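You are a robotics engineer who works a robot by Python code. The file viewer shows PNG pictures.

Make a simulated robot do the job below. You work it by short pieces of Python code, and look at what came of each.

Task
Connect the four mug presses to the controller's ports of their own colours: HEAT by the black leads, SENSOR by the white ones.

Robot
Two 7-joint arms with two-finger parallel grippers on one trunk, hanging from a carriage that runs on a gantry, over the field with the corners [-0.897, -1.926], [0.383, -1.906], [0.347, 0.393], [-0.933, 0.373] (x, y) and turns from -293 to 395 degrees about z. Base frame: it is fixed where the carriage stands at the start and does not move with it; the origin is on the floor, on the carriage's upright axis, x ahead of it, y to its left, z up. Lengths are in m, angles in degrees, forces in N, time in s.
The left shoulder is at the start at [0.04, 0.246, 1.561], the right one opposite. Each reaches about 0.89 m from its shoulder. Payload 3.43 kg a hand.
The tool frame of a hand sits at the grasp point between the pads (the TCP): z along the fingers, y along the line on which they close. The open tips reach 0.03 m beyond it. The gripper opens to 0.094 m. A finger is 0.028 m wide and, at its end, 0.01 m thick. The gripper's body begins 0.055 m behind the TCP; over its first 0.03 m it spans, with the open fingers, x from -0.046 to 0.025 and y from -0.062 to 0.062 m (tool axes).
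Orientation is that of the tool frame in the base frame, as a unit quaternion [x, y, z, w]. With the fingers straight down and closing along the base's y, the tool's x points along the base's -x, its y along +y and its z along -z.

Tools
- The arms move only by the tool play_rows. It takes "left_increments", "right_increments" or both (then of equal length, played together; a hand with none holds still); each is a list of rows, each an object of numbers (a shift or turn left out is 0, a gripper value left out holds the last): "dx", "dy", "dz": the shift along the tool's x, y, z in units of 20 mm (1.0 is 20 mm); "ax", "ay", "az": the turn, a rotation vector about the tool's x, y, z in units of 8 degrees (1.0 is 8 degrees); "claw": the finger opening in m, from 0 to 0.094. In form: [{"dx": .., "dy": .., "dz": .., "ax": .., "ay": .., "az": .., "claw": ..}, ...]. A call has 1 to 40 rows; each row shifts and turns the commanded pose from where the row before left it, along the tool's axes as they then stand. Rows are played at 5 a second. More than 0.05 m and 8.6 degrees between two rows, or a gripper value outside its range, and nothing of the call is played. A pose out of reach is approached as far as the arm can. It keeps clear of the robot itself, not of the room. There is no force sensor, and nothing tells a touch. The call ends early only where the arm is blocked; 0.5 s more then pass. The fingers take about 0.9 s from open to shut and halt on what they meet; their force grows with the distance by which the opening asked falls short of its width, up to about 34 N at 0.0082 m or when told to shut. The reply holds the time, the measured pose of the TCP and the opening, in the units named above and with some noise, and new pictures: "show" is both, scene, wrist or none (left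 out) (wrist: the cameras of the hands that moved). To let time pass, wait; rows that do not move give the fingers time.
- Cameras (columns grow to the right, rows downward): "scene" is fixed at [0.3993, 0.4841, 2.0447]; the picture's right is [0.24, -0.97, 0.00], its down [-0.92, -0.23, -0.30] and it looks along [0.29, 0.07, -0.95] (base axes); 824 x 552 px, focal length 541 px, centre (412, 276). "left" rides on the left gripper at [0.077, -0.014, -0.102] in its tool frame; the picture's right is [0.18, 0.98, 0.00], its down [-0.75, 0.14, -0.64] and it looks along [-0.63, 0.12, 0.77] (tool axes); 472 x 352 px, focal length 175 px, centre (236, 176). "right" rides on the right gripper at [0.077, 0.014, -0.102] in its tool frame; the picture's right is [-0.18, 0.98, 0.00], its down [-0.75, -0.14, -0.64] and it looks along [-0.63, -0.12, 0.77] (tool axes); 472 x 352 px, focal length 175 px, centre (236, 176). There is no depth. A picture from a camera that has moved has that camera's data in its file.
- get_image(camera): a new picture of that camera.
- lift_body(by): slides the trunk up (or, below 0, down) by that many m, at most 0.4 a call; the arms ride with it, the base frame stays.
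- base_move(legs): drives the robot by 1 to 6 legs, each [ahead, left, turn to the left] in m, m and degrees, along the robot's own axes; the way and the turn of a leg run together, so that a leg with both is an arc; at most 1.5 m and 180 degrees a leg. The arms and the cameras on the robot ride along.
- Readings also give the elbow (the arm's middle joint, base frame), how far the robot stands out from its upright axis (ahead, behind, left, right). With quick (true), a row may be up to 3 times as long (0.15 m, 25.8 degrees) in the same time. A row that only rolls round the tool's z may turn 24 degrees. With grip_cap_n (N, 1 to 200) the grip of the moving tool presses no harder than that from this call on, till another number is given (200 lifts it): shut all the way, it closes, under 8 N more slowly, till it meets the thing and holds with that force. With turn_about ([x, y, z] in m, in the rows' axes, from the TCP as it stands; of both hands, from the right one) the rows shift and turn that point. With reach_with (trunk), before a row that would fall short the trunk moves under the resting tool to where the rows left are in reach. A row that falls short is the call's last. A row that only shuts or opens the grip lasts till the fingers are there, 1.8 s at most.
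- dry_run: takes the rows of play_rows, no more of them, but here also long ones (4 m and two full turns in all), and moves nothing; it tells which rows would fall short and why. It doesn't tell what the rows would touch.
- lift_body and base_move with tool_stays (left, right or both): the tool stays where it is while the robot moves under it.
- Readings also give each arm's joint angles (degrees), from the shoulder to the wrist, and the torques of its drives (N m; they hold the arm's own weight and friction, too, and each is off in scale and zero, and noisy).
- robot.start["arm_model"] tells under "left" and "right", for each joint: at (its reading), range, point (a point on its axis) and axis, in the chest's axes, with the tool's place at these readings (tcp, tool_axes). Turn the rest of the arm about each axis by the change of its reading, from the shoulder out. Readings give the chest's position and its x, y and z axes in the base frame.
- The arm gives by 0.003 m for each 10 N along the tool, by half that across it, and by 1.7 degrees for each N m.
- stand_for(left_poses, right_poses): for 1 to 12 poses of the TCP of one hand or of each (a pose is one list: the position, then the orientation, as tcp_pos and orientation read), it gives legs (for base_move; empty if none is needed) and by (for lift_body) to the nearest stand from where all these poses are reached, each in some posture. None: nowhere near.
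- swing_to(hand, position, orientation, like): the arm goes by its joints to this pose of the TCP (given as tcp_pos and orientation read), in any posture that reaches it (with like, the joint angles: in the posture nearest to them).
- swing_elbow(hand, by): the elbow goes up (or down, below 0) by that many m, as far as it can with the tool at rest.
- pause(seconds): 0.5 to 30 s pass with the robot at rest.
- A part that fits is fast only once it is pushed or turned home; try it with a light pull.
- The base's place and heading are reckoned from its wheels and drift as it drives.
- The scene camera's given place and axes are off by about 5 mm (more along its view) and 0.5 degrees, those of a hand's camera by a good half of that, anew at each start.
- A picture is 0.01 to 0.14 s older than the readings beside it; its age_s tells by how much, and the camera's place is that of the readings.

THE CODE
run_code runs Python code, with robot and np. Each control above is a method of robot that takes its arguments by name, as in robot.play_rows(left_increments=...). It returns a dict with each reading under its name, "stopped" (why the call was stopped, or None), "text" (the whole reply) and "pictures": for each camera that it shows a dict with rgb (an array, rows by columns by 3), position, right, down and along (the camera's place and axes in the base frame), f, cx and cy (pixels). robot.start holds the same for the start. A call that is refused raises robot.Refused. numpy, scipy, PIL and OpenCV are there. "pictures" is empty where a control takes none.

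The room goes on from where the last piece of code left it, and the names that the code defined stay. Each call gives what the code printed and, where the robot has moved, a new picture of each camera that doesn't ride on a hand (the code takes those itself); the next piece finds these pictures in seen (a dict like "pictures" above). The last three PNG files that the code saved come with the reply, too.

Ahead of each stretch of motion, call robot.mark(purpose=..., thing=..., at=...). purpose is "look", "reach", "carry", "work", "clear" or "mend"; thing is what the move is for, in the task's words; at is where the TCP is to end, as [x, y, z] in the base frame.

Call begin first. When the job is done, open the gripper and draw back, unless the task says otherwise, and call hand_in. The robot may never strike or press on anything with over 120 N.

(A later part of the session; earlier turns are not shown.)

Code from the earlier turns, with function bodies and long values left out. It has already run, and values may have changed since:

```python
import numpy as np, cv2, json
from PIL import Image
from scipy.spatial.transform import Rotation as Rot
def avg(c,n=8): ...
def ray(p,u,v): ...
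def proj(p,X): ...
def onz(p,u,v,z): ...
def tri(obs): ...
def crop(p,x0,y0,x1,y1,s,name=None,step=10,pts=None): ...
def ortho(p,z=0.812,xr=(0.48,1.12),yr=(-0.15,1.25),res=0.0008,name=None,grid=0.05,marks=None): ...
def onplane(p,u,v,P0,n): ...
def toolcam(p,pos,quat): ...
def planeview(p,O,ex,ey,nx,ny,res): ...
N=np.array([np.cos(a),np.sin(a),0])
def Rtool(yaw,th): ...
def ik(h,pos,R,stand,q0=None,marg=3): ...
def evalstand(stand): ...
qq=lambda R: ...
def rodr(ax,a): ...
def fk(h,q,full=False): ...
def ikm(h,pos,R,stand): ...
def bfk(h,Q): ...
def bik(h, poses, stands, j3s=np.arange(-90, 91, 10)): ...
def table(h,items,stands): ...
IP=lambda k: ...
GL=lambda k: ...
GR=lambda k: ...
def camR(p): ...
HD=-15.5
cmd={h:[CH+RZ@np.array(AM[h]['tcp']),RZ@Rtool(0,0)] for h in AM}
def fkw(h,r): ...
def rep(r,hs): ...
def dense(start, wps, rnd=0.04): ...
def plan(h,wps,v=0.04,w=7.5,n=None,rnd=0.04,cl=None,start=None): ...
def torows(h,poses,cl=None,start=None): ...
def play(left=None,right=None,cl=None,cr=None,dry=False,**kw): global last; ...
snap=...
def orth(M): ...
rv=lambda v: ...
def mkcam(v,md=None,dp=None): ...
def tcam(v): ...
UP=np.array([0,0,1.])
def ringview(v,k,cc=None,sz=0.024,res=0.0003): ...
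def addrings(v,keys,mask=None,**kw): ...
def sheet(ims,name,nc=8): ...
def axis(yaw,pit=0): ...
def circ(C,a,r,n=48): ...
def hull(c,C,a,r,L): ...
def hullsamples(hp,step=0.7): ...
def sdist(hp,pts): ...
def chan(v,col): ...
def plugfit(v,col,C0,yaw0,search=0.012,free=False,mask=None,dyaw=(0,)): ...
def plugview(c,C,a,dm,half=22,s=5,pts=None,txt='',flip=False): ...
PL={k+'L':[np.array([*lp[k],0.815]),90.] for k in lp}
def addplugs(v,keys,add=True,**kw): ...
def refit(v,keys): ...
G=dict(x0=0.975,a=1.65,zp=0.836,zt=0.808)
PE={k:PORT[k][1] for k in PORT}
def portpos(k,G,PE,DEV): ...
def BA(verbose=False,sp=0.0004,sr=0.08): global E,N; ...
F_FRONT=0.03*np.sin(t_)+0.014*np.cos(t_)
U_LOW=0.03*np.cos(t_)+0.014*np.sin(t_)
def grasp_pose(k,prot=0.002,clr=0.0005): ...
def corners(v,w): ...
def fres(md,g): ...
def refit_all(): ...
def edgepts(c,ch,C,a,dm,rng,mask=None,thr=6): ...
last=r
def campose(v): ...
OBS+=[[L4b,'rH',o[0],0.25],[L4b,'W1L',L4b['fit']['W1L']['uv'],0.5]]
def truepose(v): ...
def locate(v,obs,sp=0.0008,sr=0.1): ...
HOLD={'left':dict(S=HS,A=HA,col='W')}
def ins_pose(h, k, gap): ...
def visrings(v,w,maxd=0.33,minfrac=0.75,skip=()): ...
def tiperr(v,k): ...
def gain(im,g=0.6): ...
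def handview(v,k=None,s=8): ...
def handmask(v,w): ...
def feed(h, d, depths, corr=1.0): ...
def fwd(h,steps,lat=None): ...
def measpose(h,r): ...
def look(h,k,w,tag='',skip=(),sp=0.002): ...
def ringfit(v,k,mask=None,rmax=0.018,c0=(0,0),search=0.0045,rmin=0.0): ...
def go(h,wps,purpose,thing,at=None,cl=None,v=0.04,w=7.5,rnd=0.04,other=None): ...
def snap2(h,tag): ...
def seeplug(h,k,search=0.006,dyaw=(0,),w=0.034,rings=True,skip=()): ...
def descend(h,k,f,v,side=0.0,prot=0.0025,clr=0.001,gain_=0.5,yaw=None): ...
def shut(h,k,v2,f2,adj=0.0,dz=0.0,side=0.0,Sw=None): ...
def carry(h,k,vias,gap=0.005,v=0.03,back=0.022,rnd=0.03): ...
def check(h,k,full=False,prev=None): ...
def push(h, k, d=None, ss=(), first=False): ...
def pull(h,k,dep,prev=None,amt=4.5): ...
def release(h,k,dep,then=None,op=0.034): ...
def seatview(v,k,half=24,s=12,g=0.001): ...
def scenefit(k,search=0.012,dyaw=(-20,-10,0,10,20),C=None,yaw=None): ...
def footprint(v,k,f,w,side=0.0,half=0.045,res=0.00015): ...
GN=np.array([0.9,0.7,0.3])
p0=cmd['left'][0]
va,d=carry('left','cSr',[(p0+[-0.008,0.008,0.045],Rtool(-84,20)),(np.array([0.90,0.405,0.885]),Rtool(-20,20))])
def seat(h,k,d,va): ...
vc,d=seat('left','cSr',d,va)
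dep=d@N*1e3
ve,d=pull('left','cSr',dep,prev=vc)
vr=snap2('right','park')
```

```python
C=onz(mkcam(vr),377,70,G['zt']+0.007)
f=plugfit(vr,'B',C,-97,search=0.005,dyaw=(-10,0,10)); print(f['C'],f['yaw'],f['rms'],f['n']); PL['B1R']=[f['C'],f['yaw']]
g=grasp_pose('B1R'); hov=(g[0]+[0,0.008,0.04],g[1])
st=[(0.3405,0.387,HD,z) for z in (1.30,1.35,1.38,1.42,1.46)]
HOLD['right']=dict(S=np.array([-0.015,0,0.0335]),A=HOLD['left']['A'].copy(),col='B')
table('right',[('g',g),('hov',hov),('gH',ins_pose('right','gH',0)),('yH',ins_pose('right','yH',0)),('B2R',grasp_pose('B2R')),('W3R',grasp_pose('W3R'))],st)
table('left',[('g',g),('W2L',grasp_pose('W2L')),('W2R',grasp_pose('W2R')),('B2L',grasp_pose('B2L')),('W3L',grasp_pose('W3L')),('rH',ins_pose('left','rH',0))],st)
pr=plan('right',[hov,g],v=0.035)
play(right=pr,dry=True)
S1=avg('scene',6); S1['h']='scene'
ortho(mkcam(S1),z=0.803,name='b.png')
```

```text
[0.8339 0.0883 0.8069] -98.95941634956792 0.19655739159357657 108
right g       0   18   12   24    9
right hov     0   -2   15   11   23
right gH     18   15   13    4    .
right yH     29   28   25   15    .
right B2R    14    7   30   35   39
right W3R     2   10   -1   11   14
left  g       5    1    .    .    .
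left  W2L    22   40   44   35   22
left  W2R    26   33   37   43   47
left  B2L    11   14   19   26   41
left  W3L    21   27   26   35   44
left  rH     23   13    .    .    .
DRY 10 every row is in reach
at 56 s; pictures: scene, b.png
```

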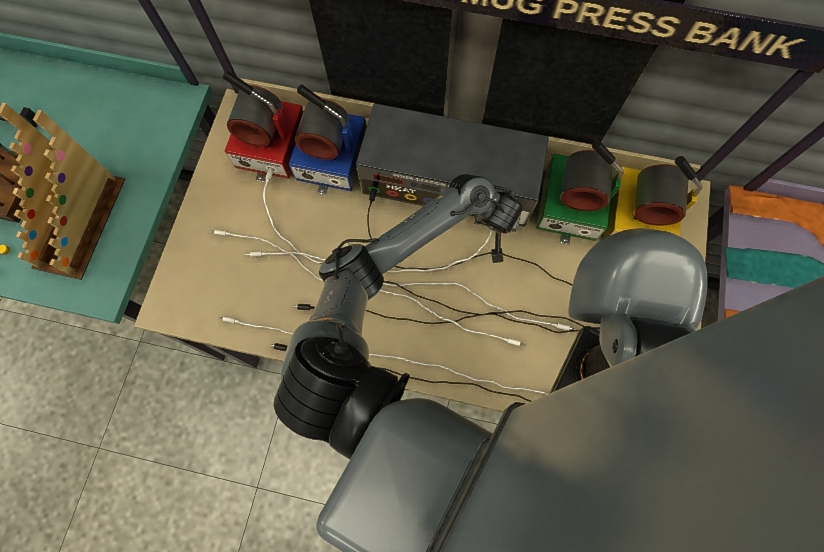

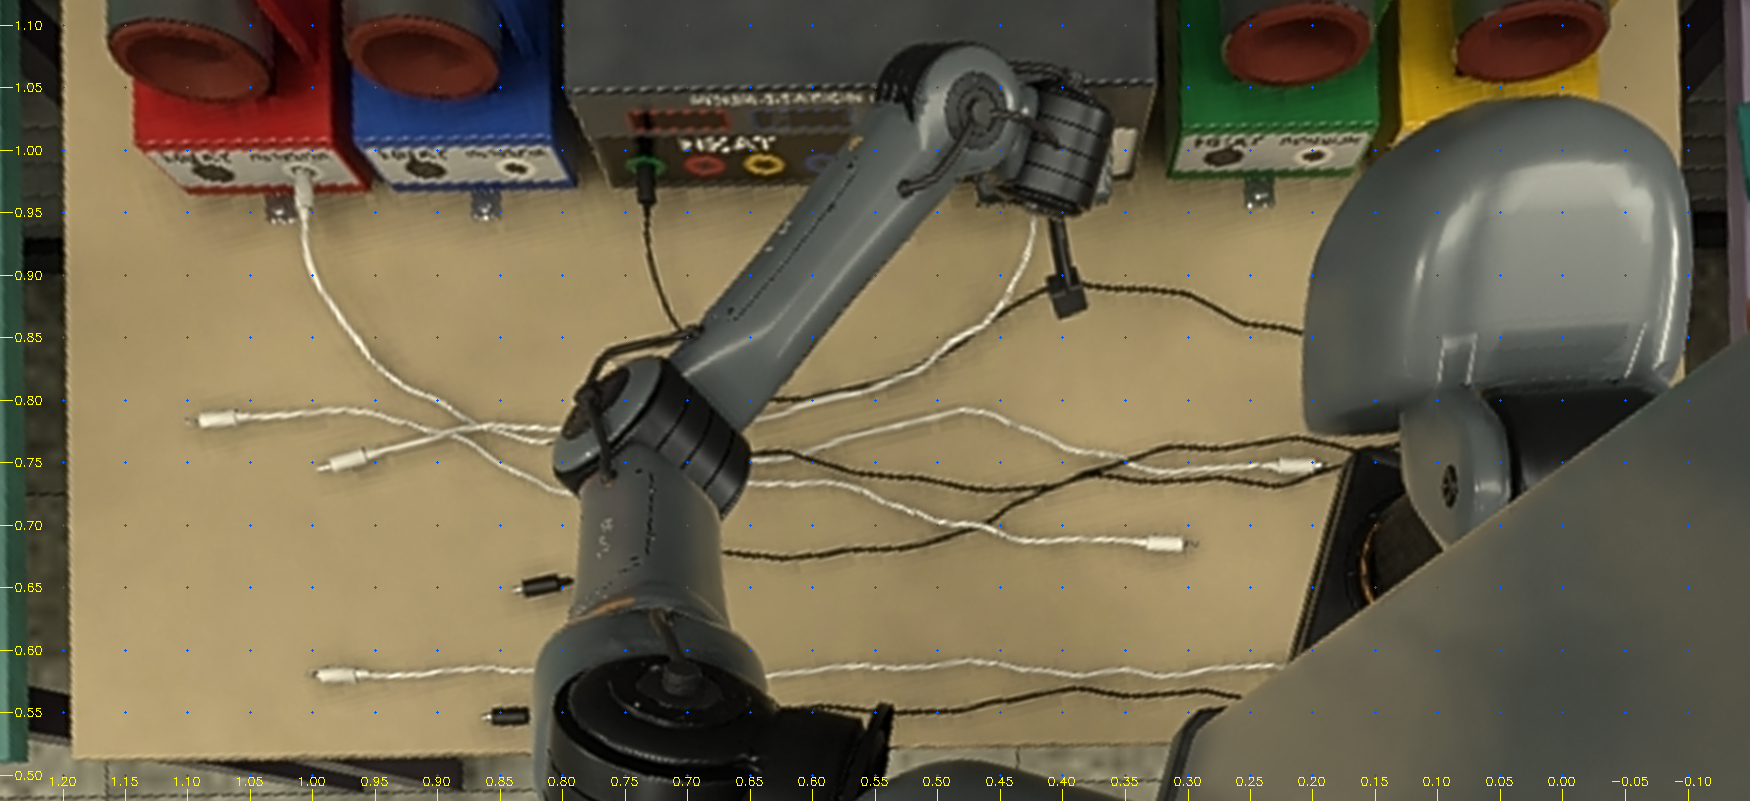

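```python
vf=release('left','cSr',dep)
gR=grasp_pose('B1R'); hR=(gR[0]+[0,0.008,0.04],gR[1])
gL=grasp_pose('B2L'); hL=(gL[0]+[0,-0.008,0.05],gL[1])
pl=plan('left',[(np.array([0.85,0.56,0.92]),Rtool(35,20)),hL]); pr=plan('right',[hR],n=len(pl))
r=play(pl,pr,dry=True)
if 'every row is in reach' in r['text']:
    robot.mark(purpose='reach',thing='black lead',at=np.round(gR[0],4).tolist())
    play(pl,pr,cr=0.034)
    vL,fL=seeplug('left','B2L',search=0.015,dyaw=(-15,0,15)); Image.open('a.png').save('b.png')
    v,f=seeplug('right','B1R')
```

```text
left cmd [0.9215 0.4231 0.8962] meas-cmd [-1.1 -0.6  1.6] [-0.05  0.06  0.01] fk-cmd [-3.  -1.7  0.6] [-0.15  0.05  0.11] w 0.0339
   q [31.4, 20.6, -31.6, 82.5, -76.6, -70.4, 119.8] tau [18.67, 1.65, 6.62, 7.16, 0.26, -0.25, -0.13] chest z 1.3492 t 58.1 stopped None
dp [0.11 0.08 0.78] [ 0.03 -0.01  0.02] res px [[0.08, 0.02], [-0.09, -0.05], [0.04, 0.08], [-0.1, 0.01], [0.07, -0.02]]
DRY 12 every row is in reach
left cmd [0.7574 0.7403 0.8834] meas-cmd [-0.2  0.2  1.3] [-0.01 -0.12 -0.09] fk-cmd [-1.6 -0.9  1.3] [ 0.14 -0.09  0.11] w 0.0339
   q [-11.5, 2.8, 31.6, 114.1, -52.5, -103.0, 119.4] tau [5.41, 5.47, 1.78, 7.97, 0.15, -0.1, -0.1] chest z 1.3496 t 61.1 stopped None
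right cmd [0.8358 0.108  0.8734] meas-cmd [-0.5  0.8  0.7] [-0.16  0.02  0.15] fk-cmd [-1.3 -0.1 -1.5] [-0.21  0.07  0.07] w 0.0339
   q [29.8, 3.7, -39.2, 68.8, 15.9, -100.4, 99.9] tau [17.28, -3.33, 2.94, 8.49, 0.36, -0.18, -0.03] chest z 1.3496 t 61.1 stopped None
B2L was [0.7589 0.76   0.8069] 82.8 now [0.7578 0.7587 0.8069] 84.6 rms 0.25 n 77
true-cmd [-1.6 -0.9  1.3] tip clearance 51.8
yS [-2.1 -1.2]; dp [0.81 0.41 0.21] [-0.   -0.03  0.05] res px [[0.15, -0.04]]
B1R was [0.8339 0.0883 0.8069] -99.0 now [0.8348 0.0889 0.8069] -99.0 rms 0.26 n 81
true-cmd [-0.7  0.3 -0.6] tip clearance 39.9
at 61 s; pictures: scene, c.png, b.png, a.png
```

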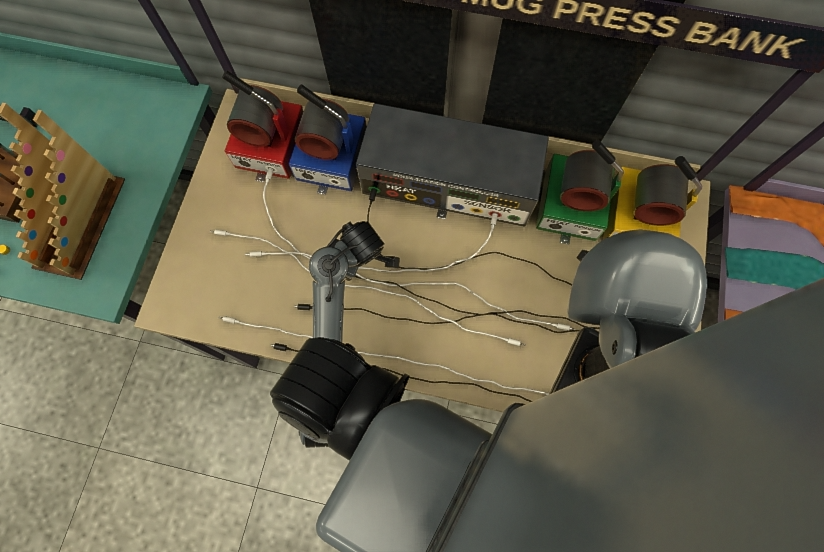

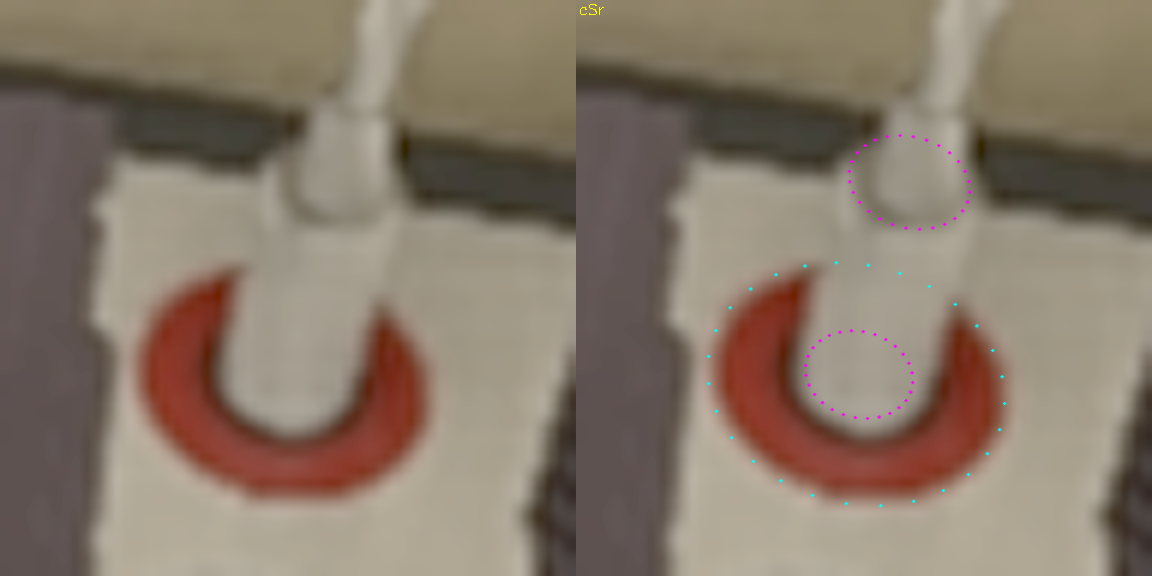

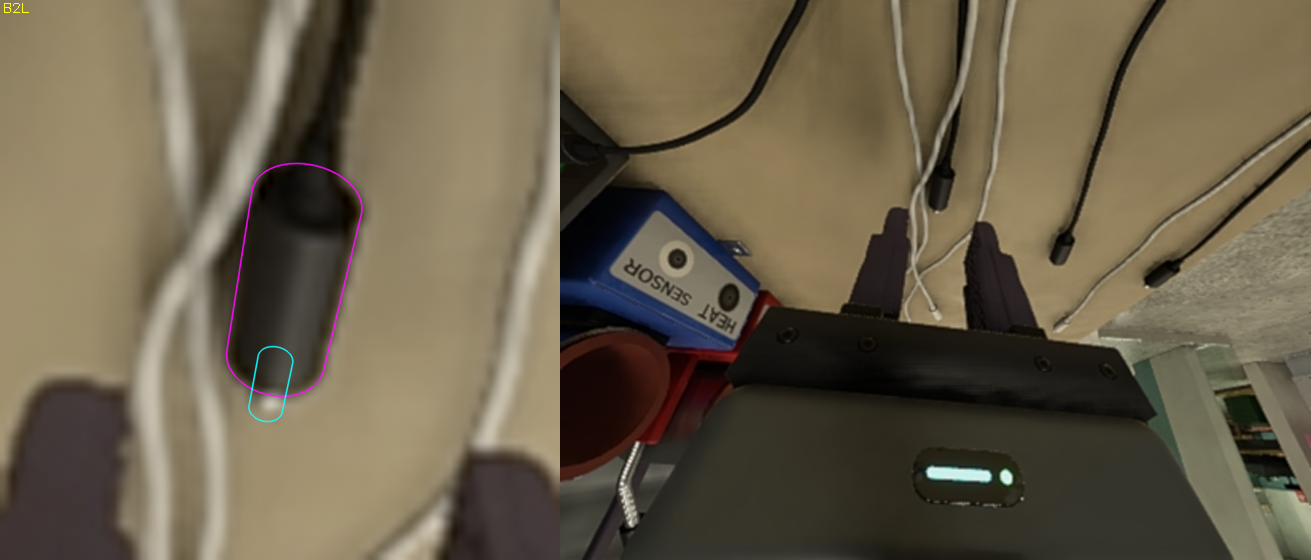

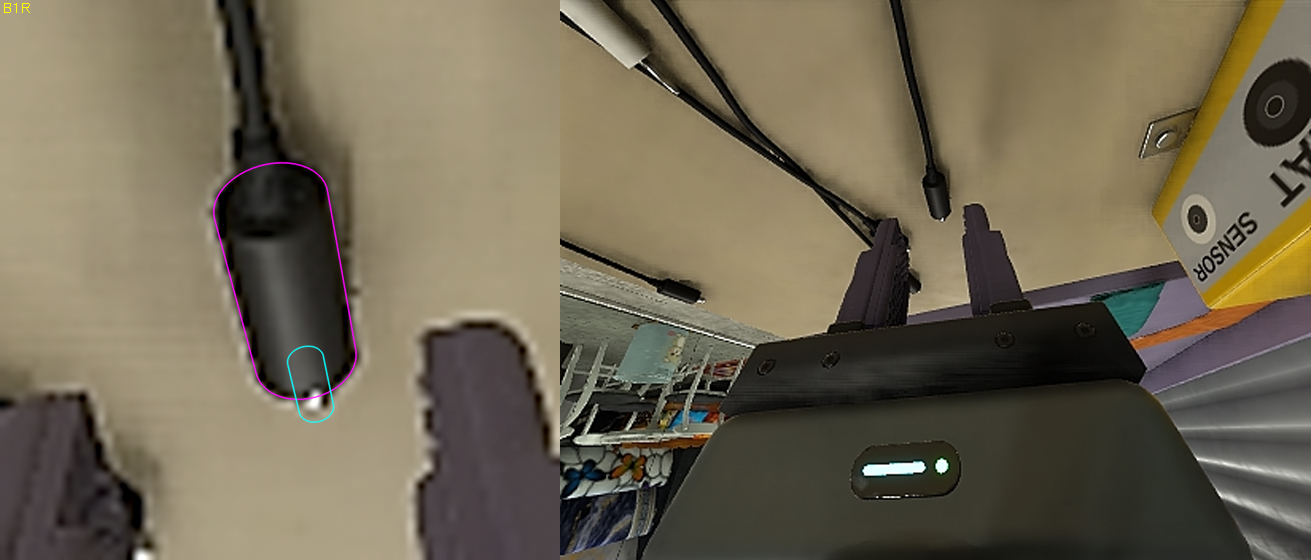

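```python
vRh,fRh=v,f
v2,f2=descend('right','B1R',f,v,clr=0.002,gain_=GN)
PL['B1R2']=[f2['C'].copy(),f2['yaw']]
fr=plugfit(vr,'B',f['C'],f['yaw'],search=0.003)
for vv,ff in ((vr,fr),(vRh,fRh),(v2,f2)):
    OBS.append([vv,'B1R2',ff['uv'],0.25]); m=handmask(vv,0.05 if vv is vr else 0.034)
    for k in ('yS','yH'):
        o=ringfit(vv,k,m)
        if o is not None and o[2]<0.1: OBS.append([vv,k,o[0],0.3]); print(k,(o[1]*1e3).round(1),o[2])
for k,uv,s in va['obs']+vf['obs']: pass
for vv in (va,vf):
    for k,uv,s in vv['obs']: OBS.append([vv,k,uv,0.25])
BA(); p,R=truepose(v2); print('clearance',(p[2]-U_LOW-G['zt'])*1e3,'prot',((PL['B1R2'][0]-p)@axis(f2['yaw'])+0.0136-F_FRONT)*1e3,'side',(PL['B1R2'][0]-p)@R[:,1]*1e3,v2['dp'])
```

```text
right cmd [0.8373 0.1009 0.8351] meas-cmd [1.7 1.2 0.8] [-0.1  -0.05  0.25] fk-cmd [-0.7  1.2 -1.5] [-0.11  0.01  0.18] w 0.0339
   q [29.6, 1.9, -38.0, 61.4, 15.7, -93.6, 99.6] tau [17.83, -3.42, 2.8, 8.31, 0.38, -0.11, 0.01] chest z 1.3496 t 62.1 stopped None
yS [0.5 2.3]; dp [-0.54  0.24 -1.5 ] [0.04 0.1  0.  ] res px [[-0.14, -0.26]]
B1R was [0.8348 0.0889 0.8069] -99.0 now [0.835  0.0886 0.8069] -98.7 rms 0.27 n 92
true-cmd [-0.4  0.5 -0.7] tip clearance 1.5
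protrusion 3.1 side 0.0
yS [-0.2 -0.8] 0.03636516523115445
yH [-0.3 -0.7] 0.04516717292069634
yS [-0.2 -0.1] 0.04199094484513166
yH [-0.2  0. ] 0.07097353684226863
yS [-0.   0.2] 0.044123077344854156
left [ 2.1 -1.1 -1.8] [0.2  0.23 0.2 ] sd [0.3 0.2 0.3] [0.05 0.09 0.05]
right [ 1.8  1.2 -2.3] [ 0.1  -0.15  0.05] sd [0.4 0.4 0.5] [0.09 0.12 0.08]
scene [ 5.4 -1.7  1.3] [ 0.48  0.16 -0.45] sd [5.3 3.2 2.4] [0.12 0.25 0.06]
{'x0': 0.974, 'a': 0.8944, 'zp': 0.8387, 'zt': 0.7998} sd [0.0003 0.039  0.0004 0.0004] dev {'r': np.float64(-0.1), 'b': np.float64(0.0), 'c': np.float64(0.1), 'g': np.float64(0.0), 'y': np.float64(-0.0)} chi 0.52
clearance 1.606975946528033 prot 3.066635576429916 side -0.062491286241509125 [-0.0008  0.0001 -0.0015  0.0004  0.0011 -0.0002]
at 62 s; pictures: scene, a.png
```

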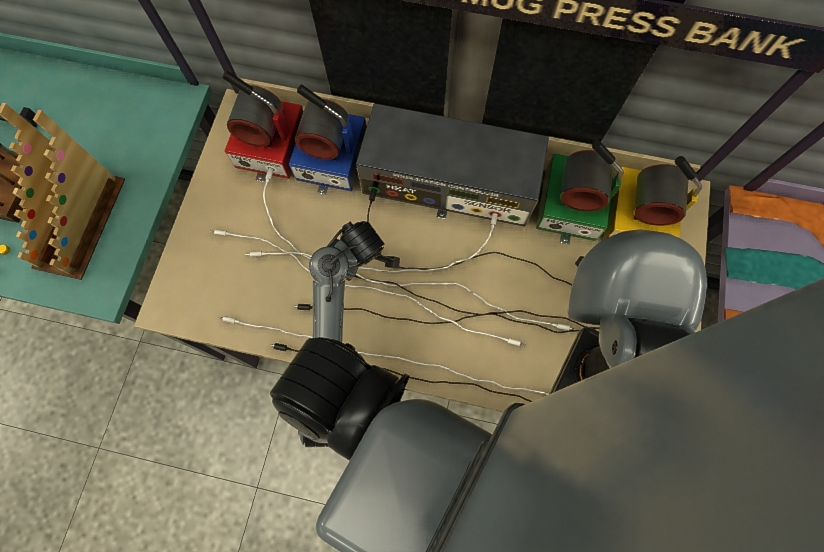

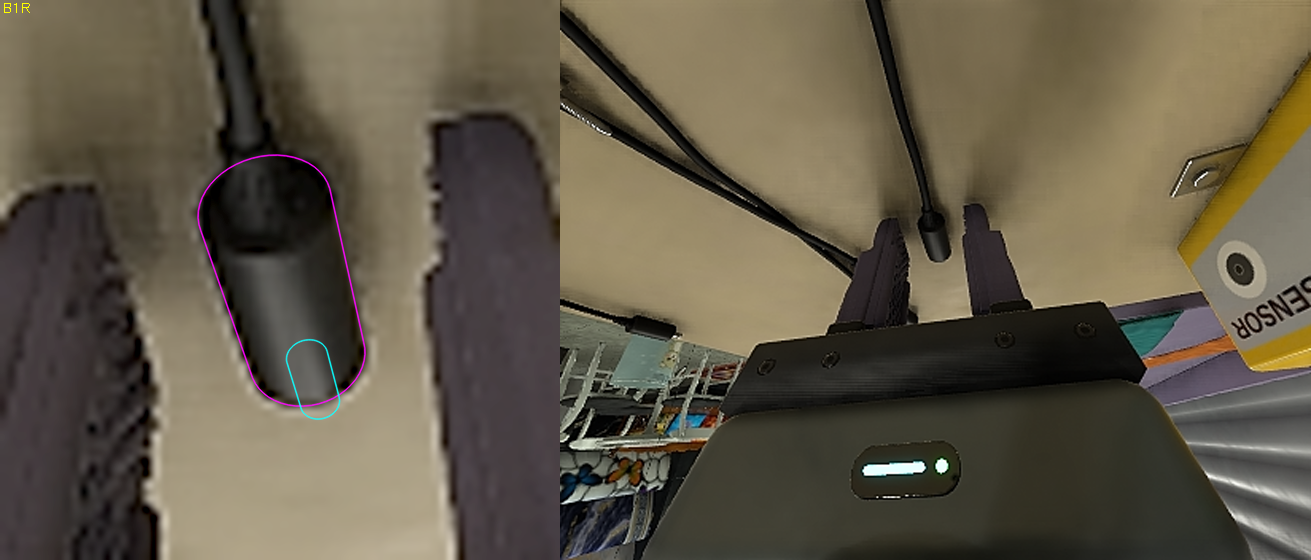

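```python
def snap2(h,tag):
    v=snap(h,tag=tag); pm,Rm=measpose(h,last); pf,Rf=v['fk']
    v['dp']=np.r_[(pm-pf)*0.25,0.5*Rot.from_matrix(Rm@Rf.T).as_rotvec()]
    v['fk']=truepose(v); v['dp']=np.zeros(6); return v
v3=shut('right','B1R',v2,f2,adj=0.0004,dz=-0.0007)
Image.open('a.png').save('b.png')
p0=cmd['right'][0]
if 0.012<last['right_grip_width']<0.015:
    va,d=carry('right','gH',[(p0+[0.003,0.01,0.045],Rtool(-88,20)),(np.array([0.885,0.24,0.888]),Rtool(-22,20))])
```

```text
right cmd [0.8373 0.1005 0.8344] meas-cmd [0.8 2.7 0.4] [-0.1  -0.05  0.25] fk-cmd [-0.4  1.3 -1.4] [-0.13 -0.09  0.22] w 0.0136
   q [29.6, 1.9, -38.0, 61.3, 15.7, -93.4, 99.6] tau [18.11, -3.56, 2.56, 8.08, 0.42, -0.19, 0.03] chest z 1.3495 t 63.0 stopped None
dp [-0.25 -0.12 -0.13] [ 0.    0.01 -0.01] res px [[-0.04, -0.0]]
shoulder in tool [-0.0161  0.      0.034 ] lean 20.10 protrusion 3.4 clearance 0.5
DRY 17 every row is in reach
right cmd [0.9357 0.2768 0.8651] meas-cmd [0.6 2.2 0.2] [-0.07  0.29  0.14] fk-cmd [ 0.3  1.3 -0.5] [0.04 0.18 0.15] w 0.0004
   q [37.9, -7.7, -38.3, 51.8, -25.1, -65.6, 46.6] tau [20.06, -6.91, 2.96, 8.76, 0.54, 0.11, -0.03] chest z 1.3495 t 66.9 stopped None
cSy [-0.2 -0.5] s=0.047; cSg [ 0.  -0.4] s=0.040; gS [ 0.1 -0.3] s=0.044; yH [ 0.4 -0.2] s=0.056; yS [ 0.3 -0.2] s=0.047; 
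dp [-0.17 -0.08  0.45] [ 0.03 -0.    0.  ] res px [[0.04, 0.02], [-0.07, -0.0], [0.08, -0.01], [-0.08, -0.02], [0.03, 0.01]]
gH pin tip: gap 5.3  left 1.29  up -0.01 mm;  axis yaw 0.15 pitch -0.24
at 67 s; pictures: scene, b.png, a.png
```

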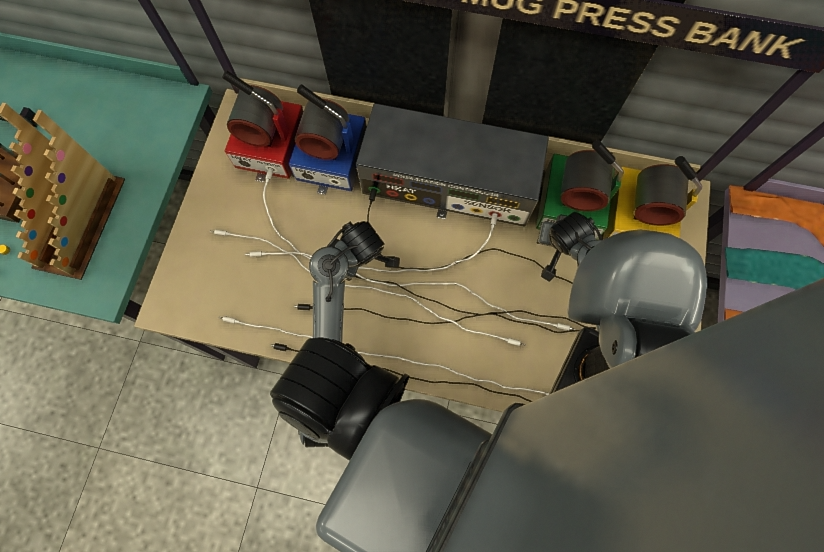

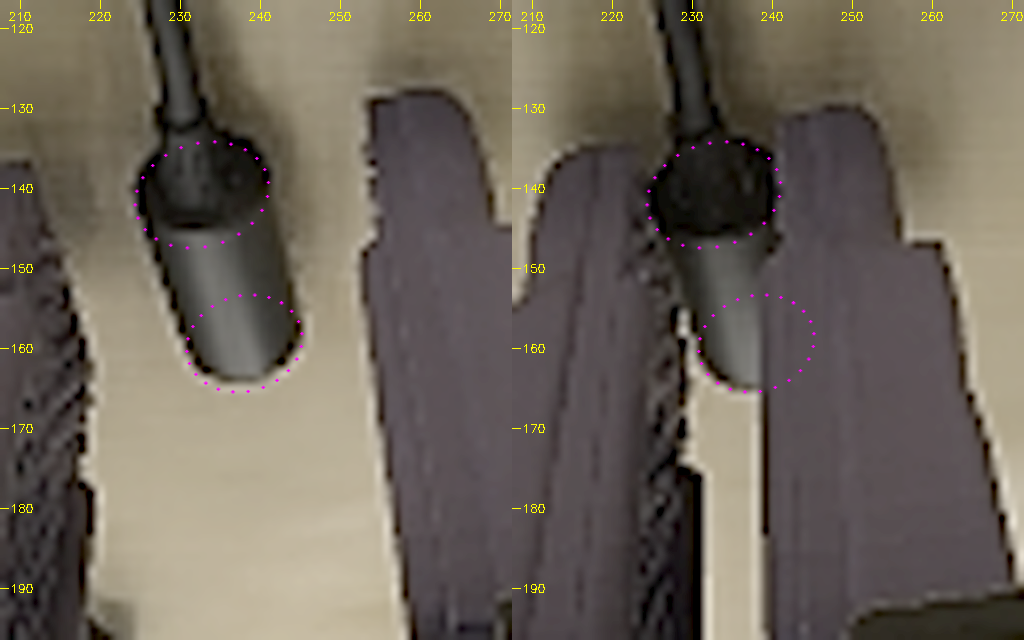

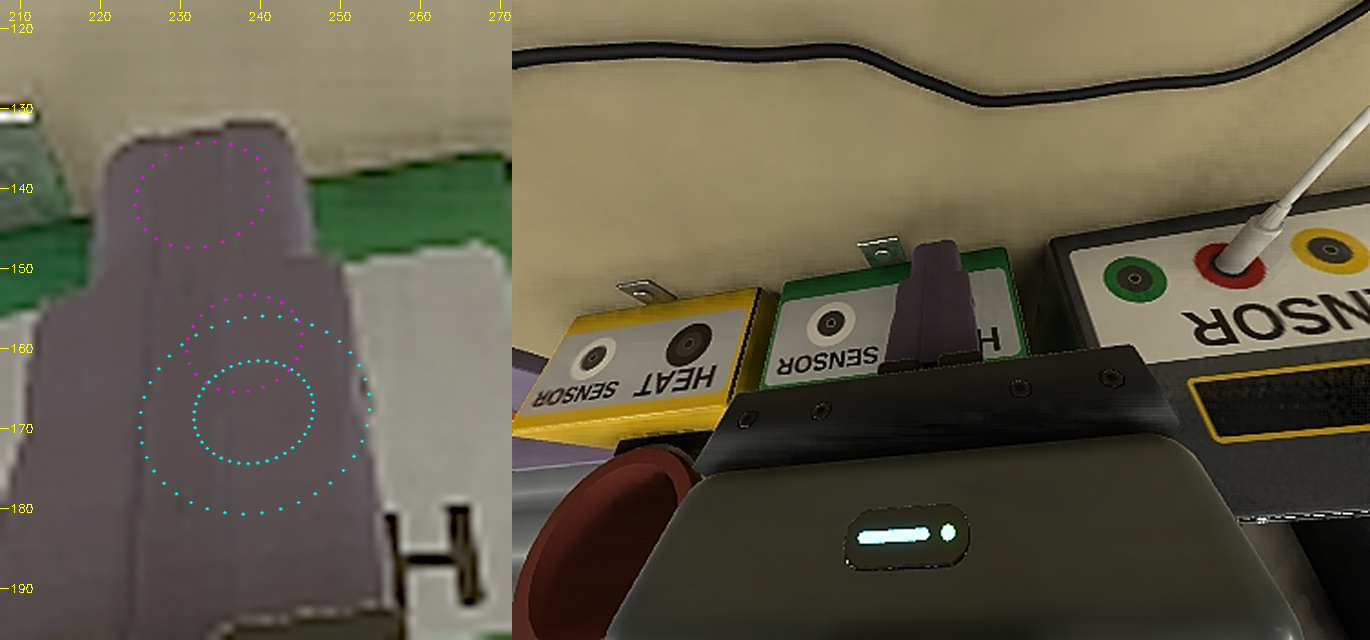

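```python
ortho(mkcam(va),z=0.802,xr=(0.76,1.0),yr=(0.0,0.5),res=0.0005,name='b.png')
hov=(np.array([0.845,0.125,0.89]),Rtool(-95,20))
go('right',[(np.array([0.895,0.245,0.895]),Rtool(-20,20)),hov],'mend','black lead',cl=0.034)
v=snap2('right','find')
Image.fromarray(cv2.resize(v['rgb'],(1180,880),interpolation=cv2.INTER_CUBIC)).save('a.png')
ortho(mkcam(v),z=0.807,xr=(0.70,1.0),yr=(-0.1,0.25),res=0.0004,name='c.png')
```

```text
DRY 14 every row is in reach
right cmd [0.845 0.125 0.89 ] meas-cmd [ 1.5  1.5 -0.4] [0.2  0.05 0.22] fk-cmd [-0.3  0.4 -2. ] [ 0.21 -0.02  0.17] w 0.0341
   q [31.2, 2.5, -40.6, 69.4, 17.0, -101.4, 96.3] tau [18.68, -4.35, 3.31, 8.55, 0.31, -0.1, -0.05] chest z 1.3495 t 70.2 stopped None
at 70 s; pictures: scene, b.png, a.png, c.png
```

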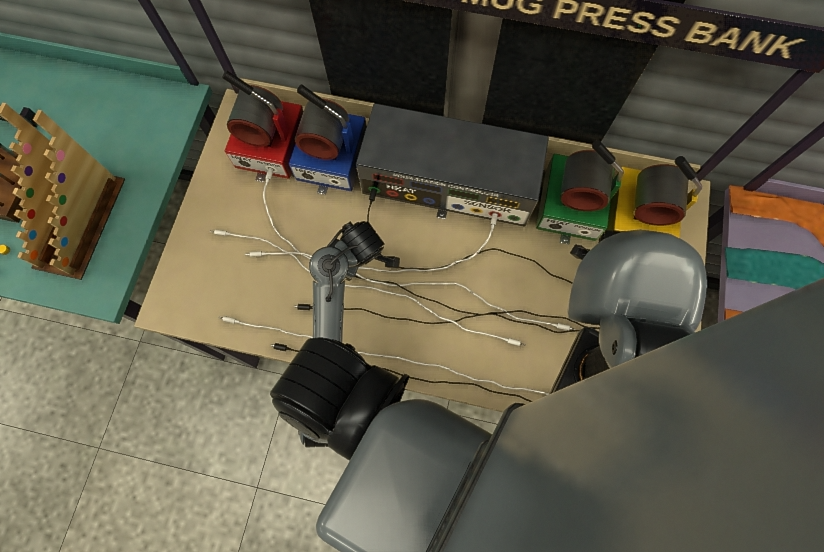

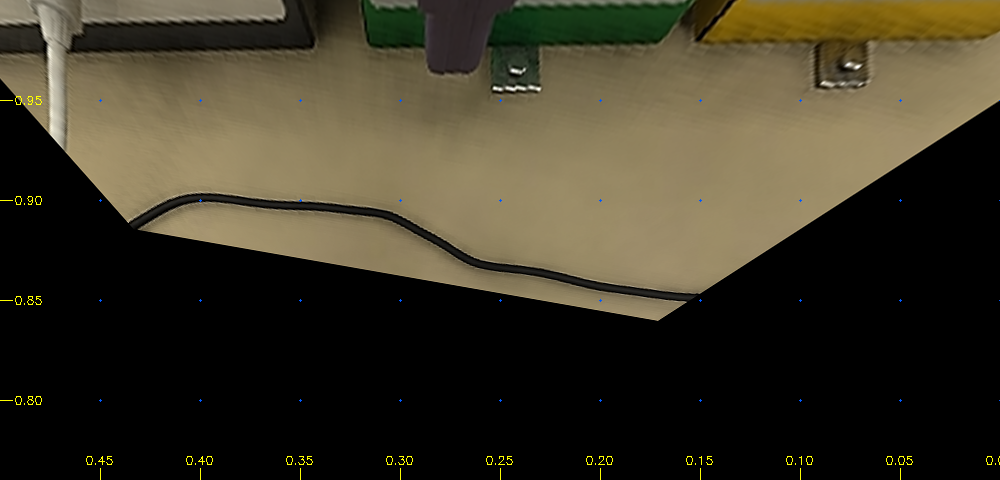

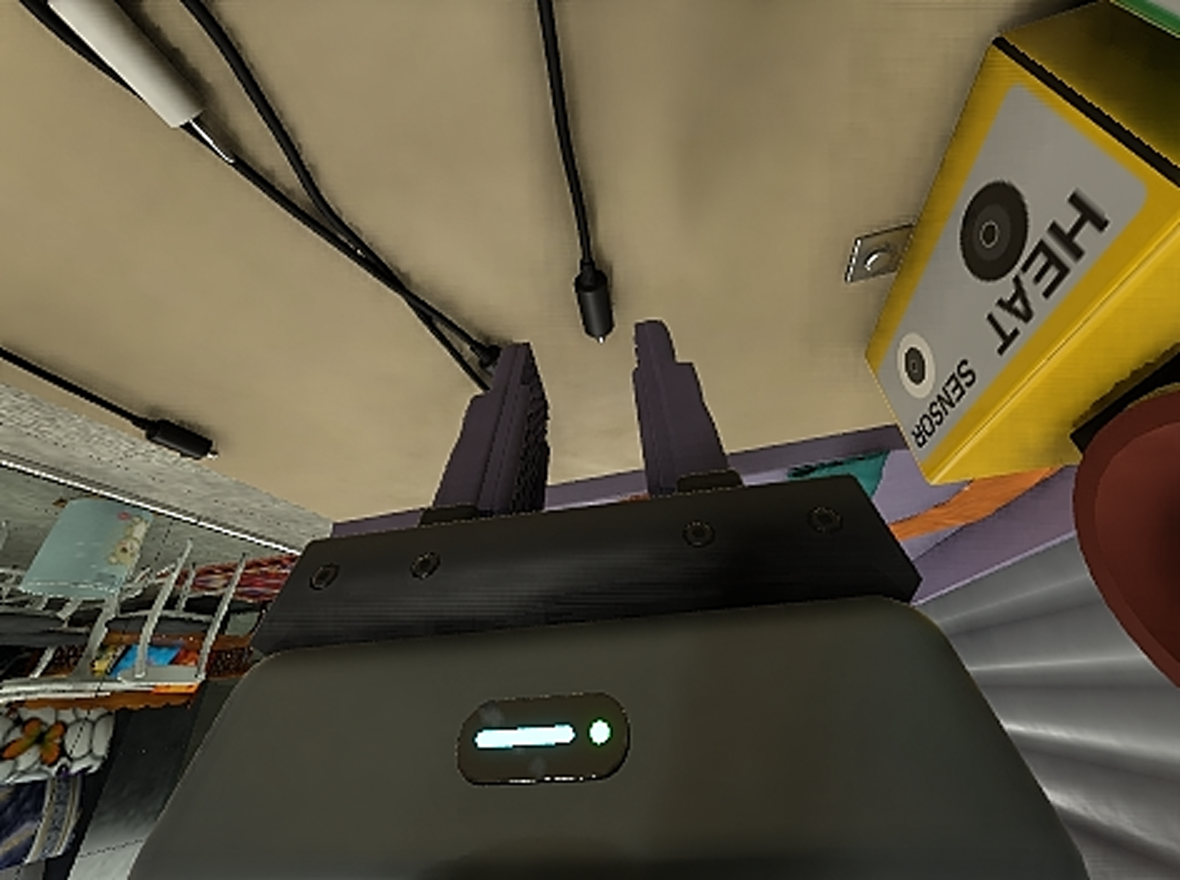

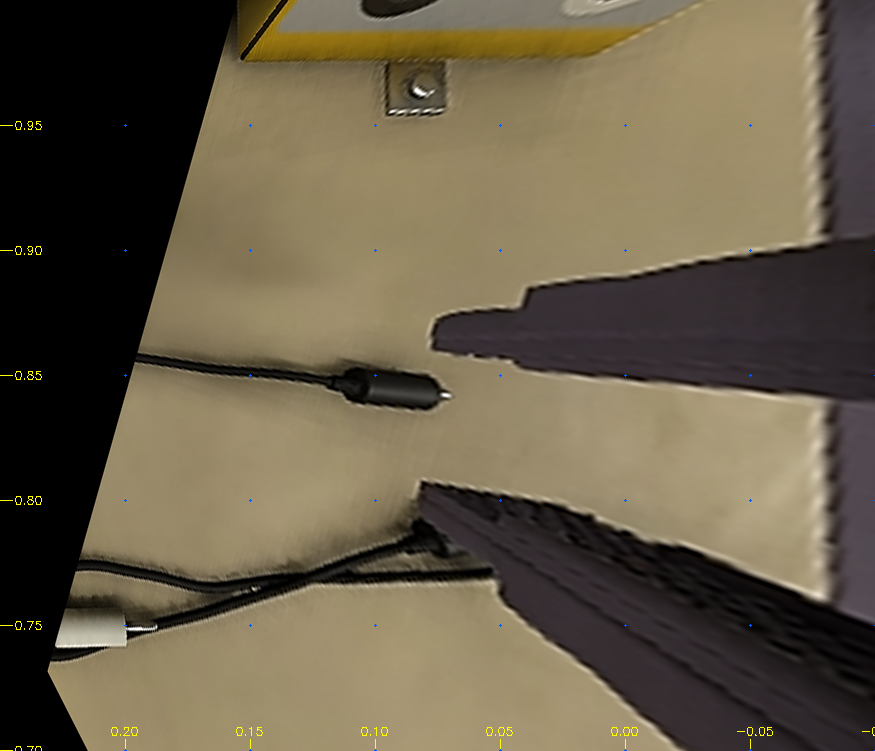

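```python
PL['B1R']=[np.array([0.845,0.094,0.807]),-97.]
v,f=seeplug('right','B1R')
robot.mark(purpose='mend',thing='black lead',at=np.round(grasp_pose('B1R')[0],4).tolist())
v2,f2=descend('right','B1R',f,v,prot=0.0018,clr=0.0005,gain_=np.array([0.9,0.7,0.6]))
```

```text
yH [-0.2 -0.6]; yS [-0.4 -0.8]; dp [ 0.2  -0.08  0.29] [-0.01 -0.02  0.  ] res px [[-0.01, -0.0], [0.08, 0.07]]
B1R was [0.845 0.094 0.807] -97.0 now [0.8449 0.0941 0.8068] -95.9 rms 0.23 n 78
true-cmd [-0.   0.3 -1.3] tip clearance 55.9
right cmd [0.8461 0.1054 0.8341] meas-cmd [ 0.6  1.4 -0.6] [ 0.2   0.17 -0.1 ] fk-cmd [ 0.4  0.3 -1.6] [0.19 0.01 0.  ] w 0.0341
   q [30.7, 0.6, -37.9, 58.9, 16.8, -91.7, 95.8] tau [18.19, -3.91, 3.18, 8.28, 0.44, 0.02, -0.08] chest z 1.3495 t 71.3 stopped None
yS [0.4 0.3]; dp [-0.17 -0.06 -0.12] [ 0.    0.01 -0.01] res px [[-0.03, -0.01]]
B1R was [0.8449 0.0941 0.8068] -95.9 now [0.8447 0.0942 0.8068] -95.7 rms 0.28 n 93
true-cmd [-0.1  0.3 -1.5] tip clearance -0.2
protrusion 1.7 side -0.1
at 71 s; pictures: scene, a.png
```

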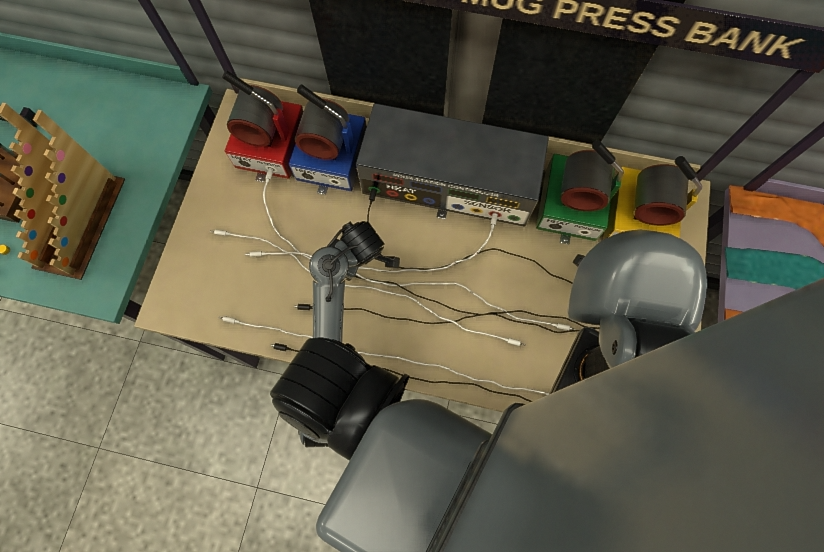

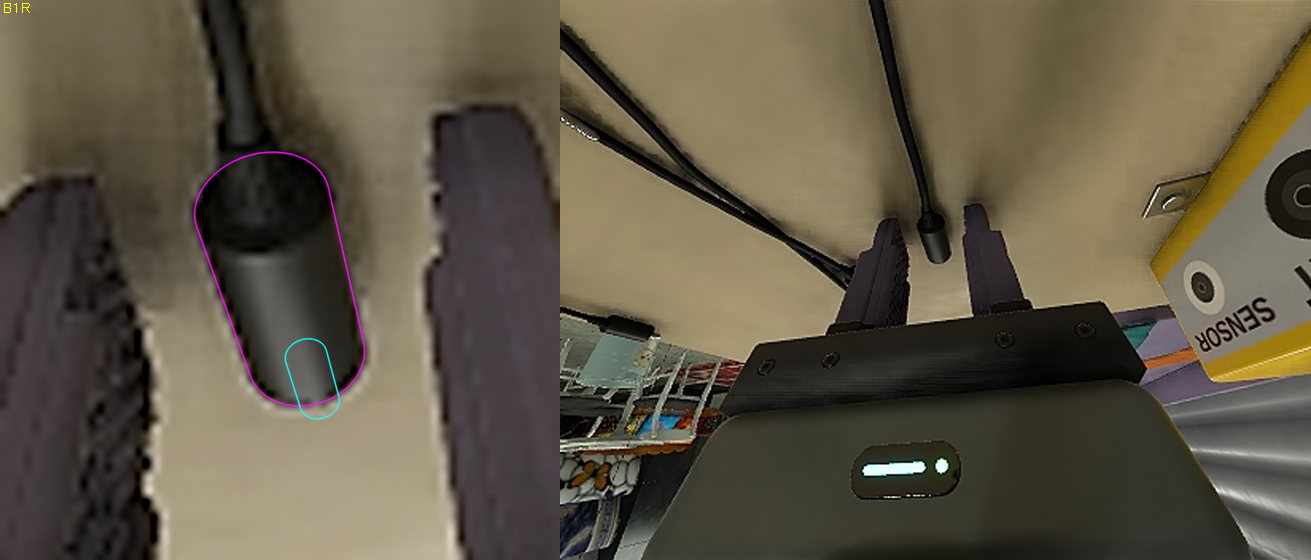

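```python
p,R=cmd['right']
play(right=[(p-UP*0.0012,R)]*2)
v2b,f2b=seeplug('right','B1R',search=0.003)
print(f2['uv'],f2b['uv'],v2['obs'],v2b['obs'])
```

```text
right cmd [0.8461 0.1054 0.8329] meas-cmd [0.7 1.4 0.6] [ 0.2   0.17 -0.1 ] fk-cmd [-0.2  0.6 -1.3] [0.22 0.01 0.04] w 0.0341
   q [30.6, 0.6, -37.9, 58.9, 16.8, -91.6, 95.8] tau [17.48, -3.74, 2.19, 7.54, 0.38, 0.19, -0.1] chest z 1.3495 t 71.8 stopped None
yS [-0.3 -0.9]; dp [ 0.22 -0.08  0.58] [-0.02 -0.03  0.  ] res px [[0.06, 0.11]]
B1R was [0.8449 0.0941 0.8068] -95.9 now [0.8445 0.0943 0.8068] -95.6 rms 0.26 n 93
true-cmd [-0.1  0.4 -0.3] tip clearance -0.2
[235.1815 150.2356] [234.9758 150.3652] [('yS', array([403.0614, 180.1927]), 0.25)] [('yS', array([402.7236, 180.0864]), 0.25)]
at 72 s; pictures: scene, a.png
```

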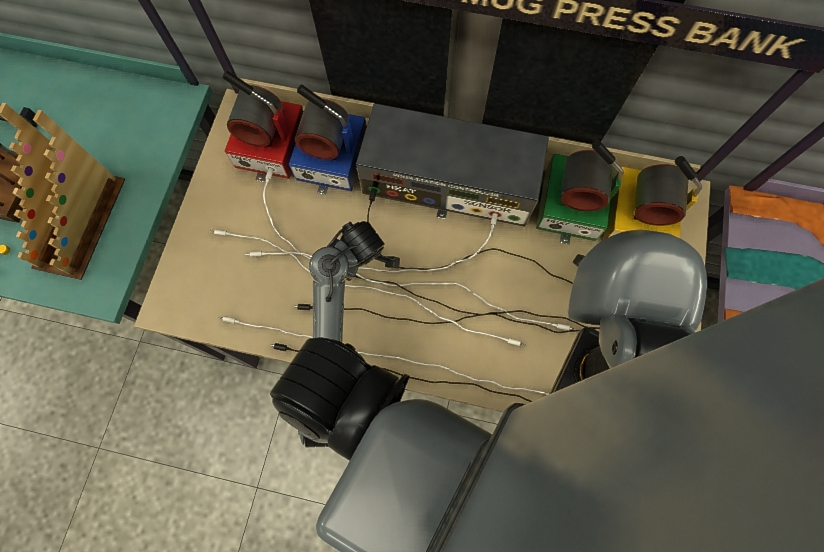

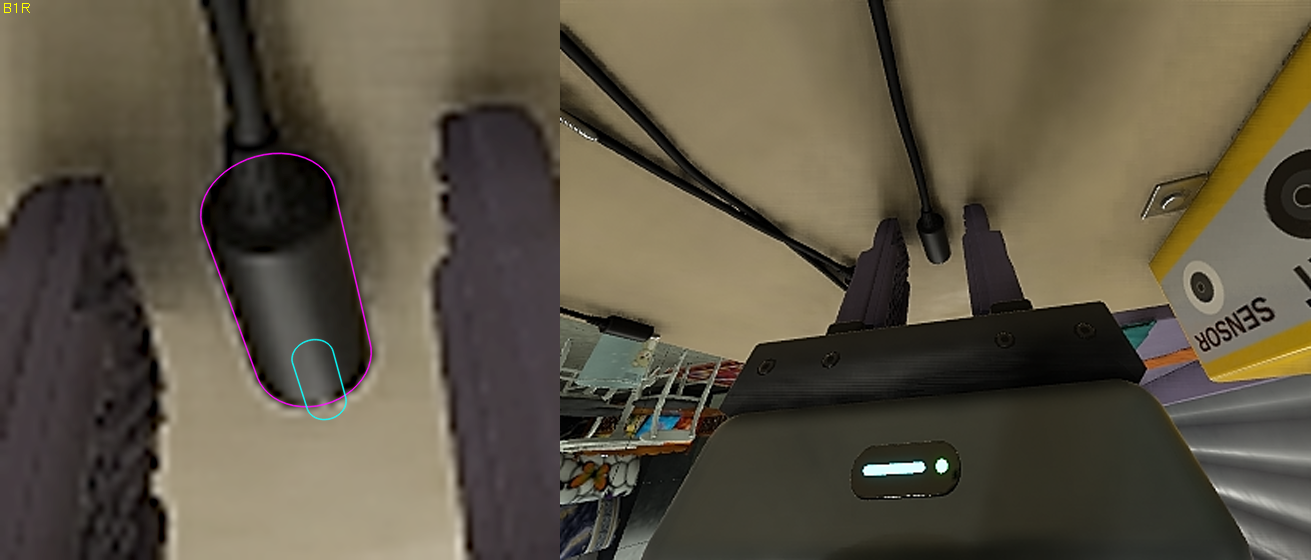

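```python
v3=shut('right','B1R',v2b,f2b)
p0,R0_=cmd['right']
play(right=[(p0+[0,0,0.006],R0_),(p0+[0,0.003,0.02],R0_),(p0+[0.001,0.006,0.032],R0_)])
v4=snap2('right','lifted')
Image.fromarray(np.hstack([handview(v2b),handview(v3),handview(v4)])).save('a.png')
```

```text
right cmd [0.8461 0.1054 0.8329] meas-cmd [1.5 0.5 0.3] [ 0.28  0.09 -0.09] fk-cmd [ 0.3 -0.  -1. ] [0.16 0.   0.  ] w 0.0135
   q [30.7, 0.6, -37.9, 58.8, 16.8, -91.6, 95.8] tau [16.54, -4.28, 2.87, 7.33, 0.35, -0.01, -0.06] chest z 1.3495 t 72.6 stopped None
dp [0.49 0.14 0.43] [-0.01 -0.02  0.02] res px [[0.1, 0.05]]
shoulder in tool [-0.0147  0.      0.0328] lean 19.79 protrusion 1.6 clearance -0.1
right cmd [0.8471 0.1114 0.8649] meas-cmd [ 1.5  2.3 -1.8] [ 0.11  0.11 -0.01] fk-cmd [ 0.5  0.4 -2.3] [ 0.1   0.02 -0.03] w 0.0135
   q [31.2, 1.7, -39.2, 64.1, 17.7, -96.9, 95.5] tau [19.17, -4.25, 3.84, 7.98, 0.36, 0.0, 0.01] chest z 1.3495 t 73.7 stopped None
at 74 s; pictures: scene, a.png
```

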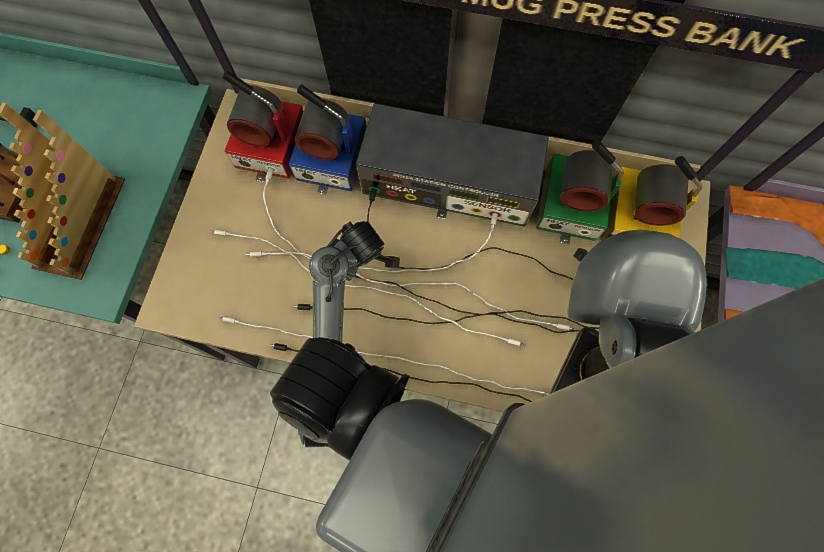

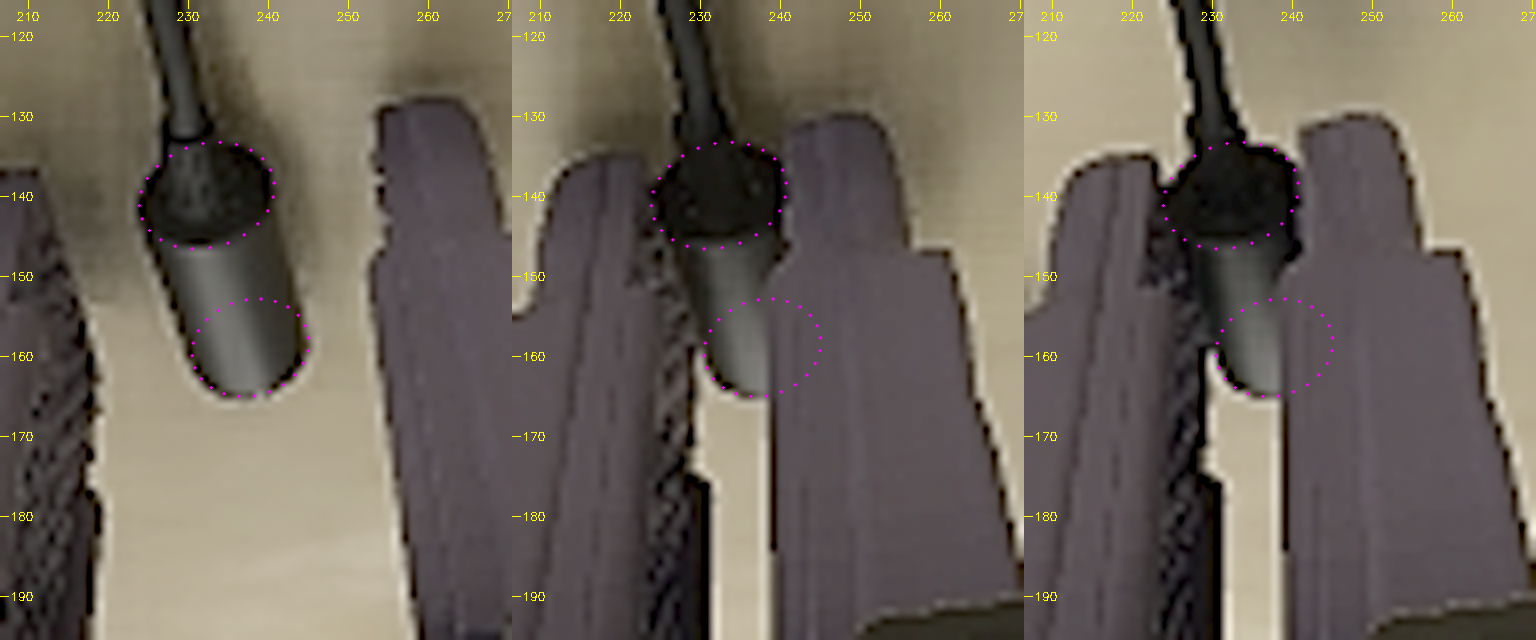

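```python
p0=cmd['right'][0]
va,d=carry('right','gH',[(p0+[0.008,0.03,0.018],Rtool(-78,20)),(np.array([0.885,0.24,0.888]),Rtool(-22,20))])
```

```text
DRY 16 every row is in reach
right cmd [0.9375 0.2769 0.8645] meas-cmd [1.2 2.6 1. ] [-0.06 -0.02  0.14] fk-cmd [-0.4  1.7  0.1] [ 0.09 -0.01  0.23] w 0.0135
   q [38.1, -8.0, -38.0, 51.3, -24.9, -65.6, 46.1] tau [19.76, -6.07, 2.85, 9.39, 0.47, 0.04, 0.04] chest z 1.3492 t 77.4 stopped None
cSy [-0.4  0.1] s=0.046; cSg [0.1 0.3] s=0.045; gS [0.5 0.5] s=0.045; yH [1.1 0.6] s=0.046; yS [1.1 0.6] s=0.046; 
dp [-0.54 -0.33 -0.03] [0.06 0.   0.  ] res px [[0.05, 0.03], [-0.09, -0.0], [0.11, -0.01], [-0.13, -0.01], [0.06, -0.01]]
gH pin tip: gap 5.9  left 1.55  up 0.37 mm;  axis yaw 0.19 pitch 0.01
at 77 s; pictures: scene, a.png
```

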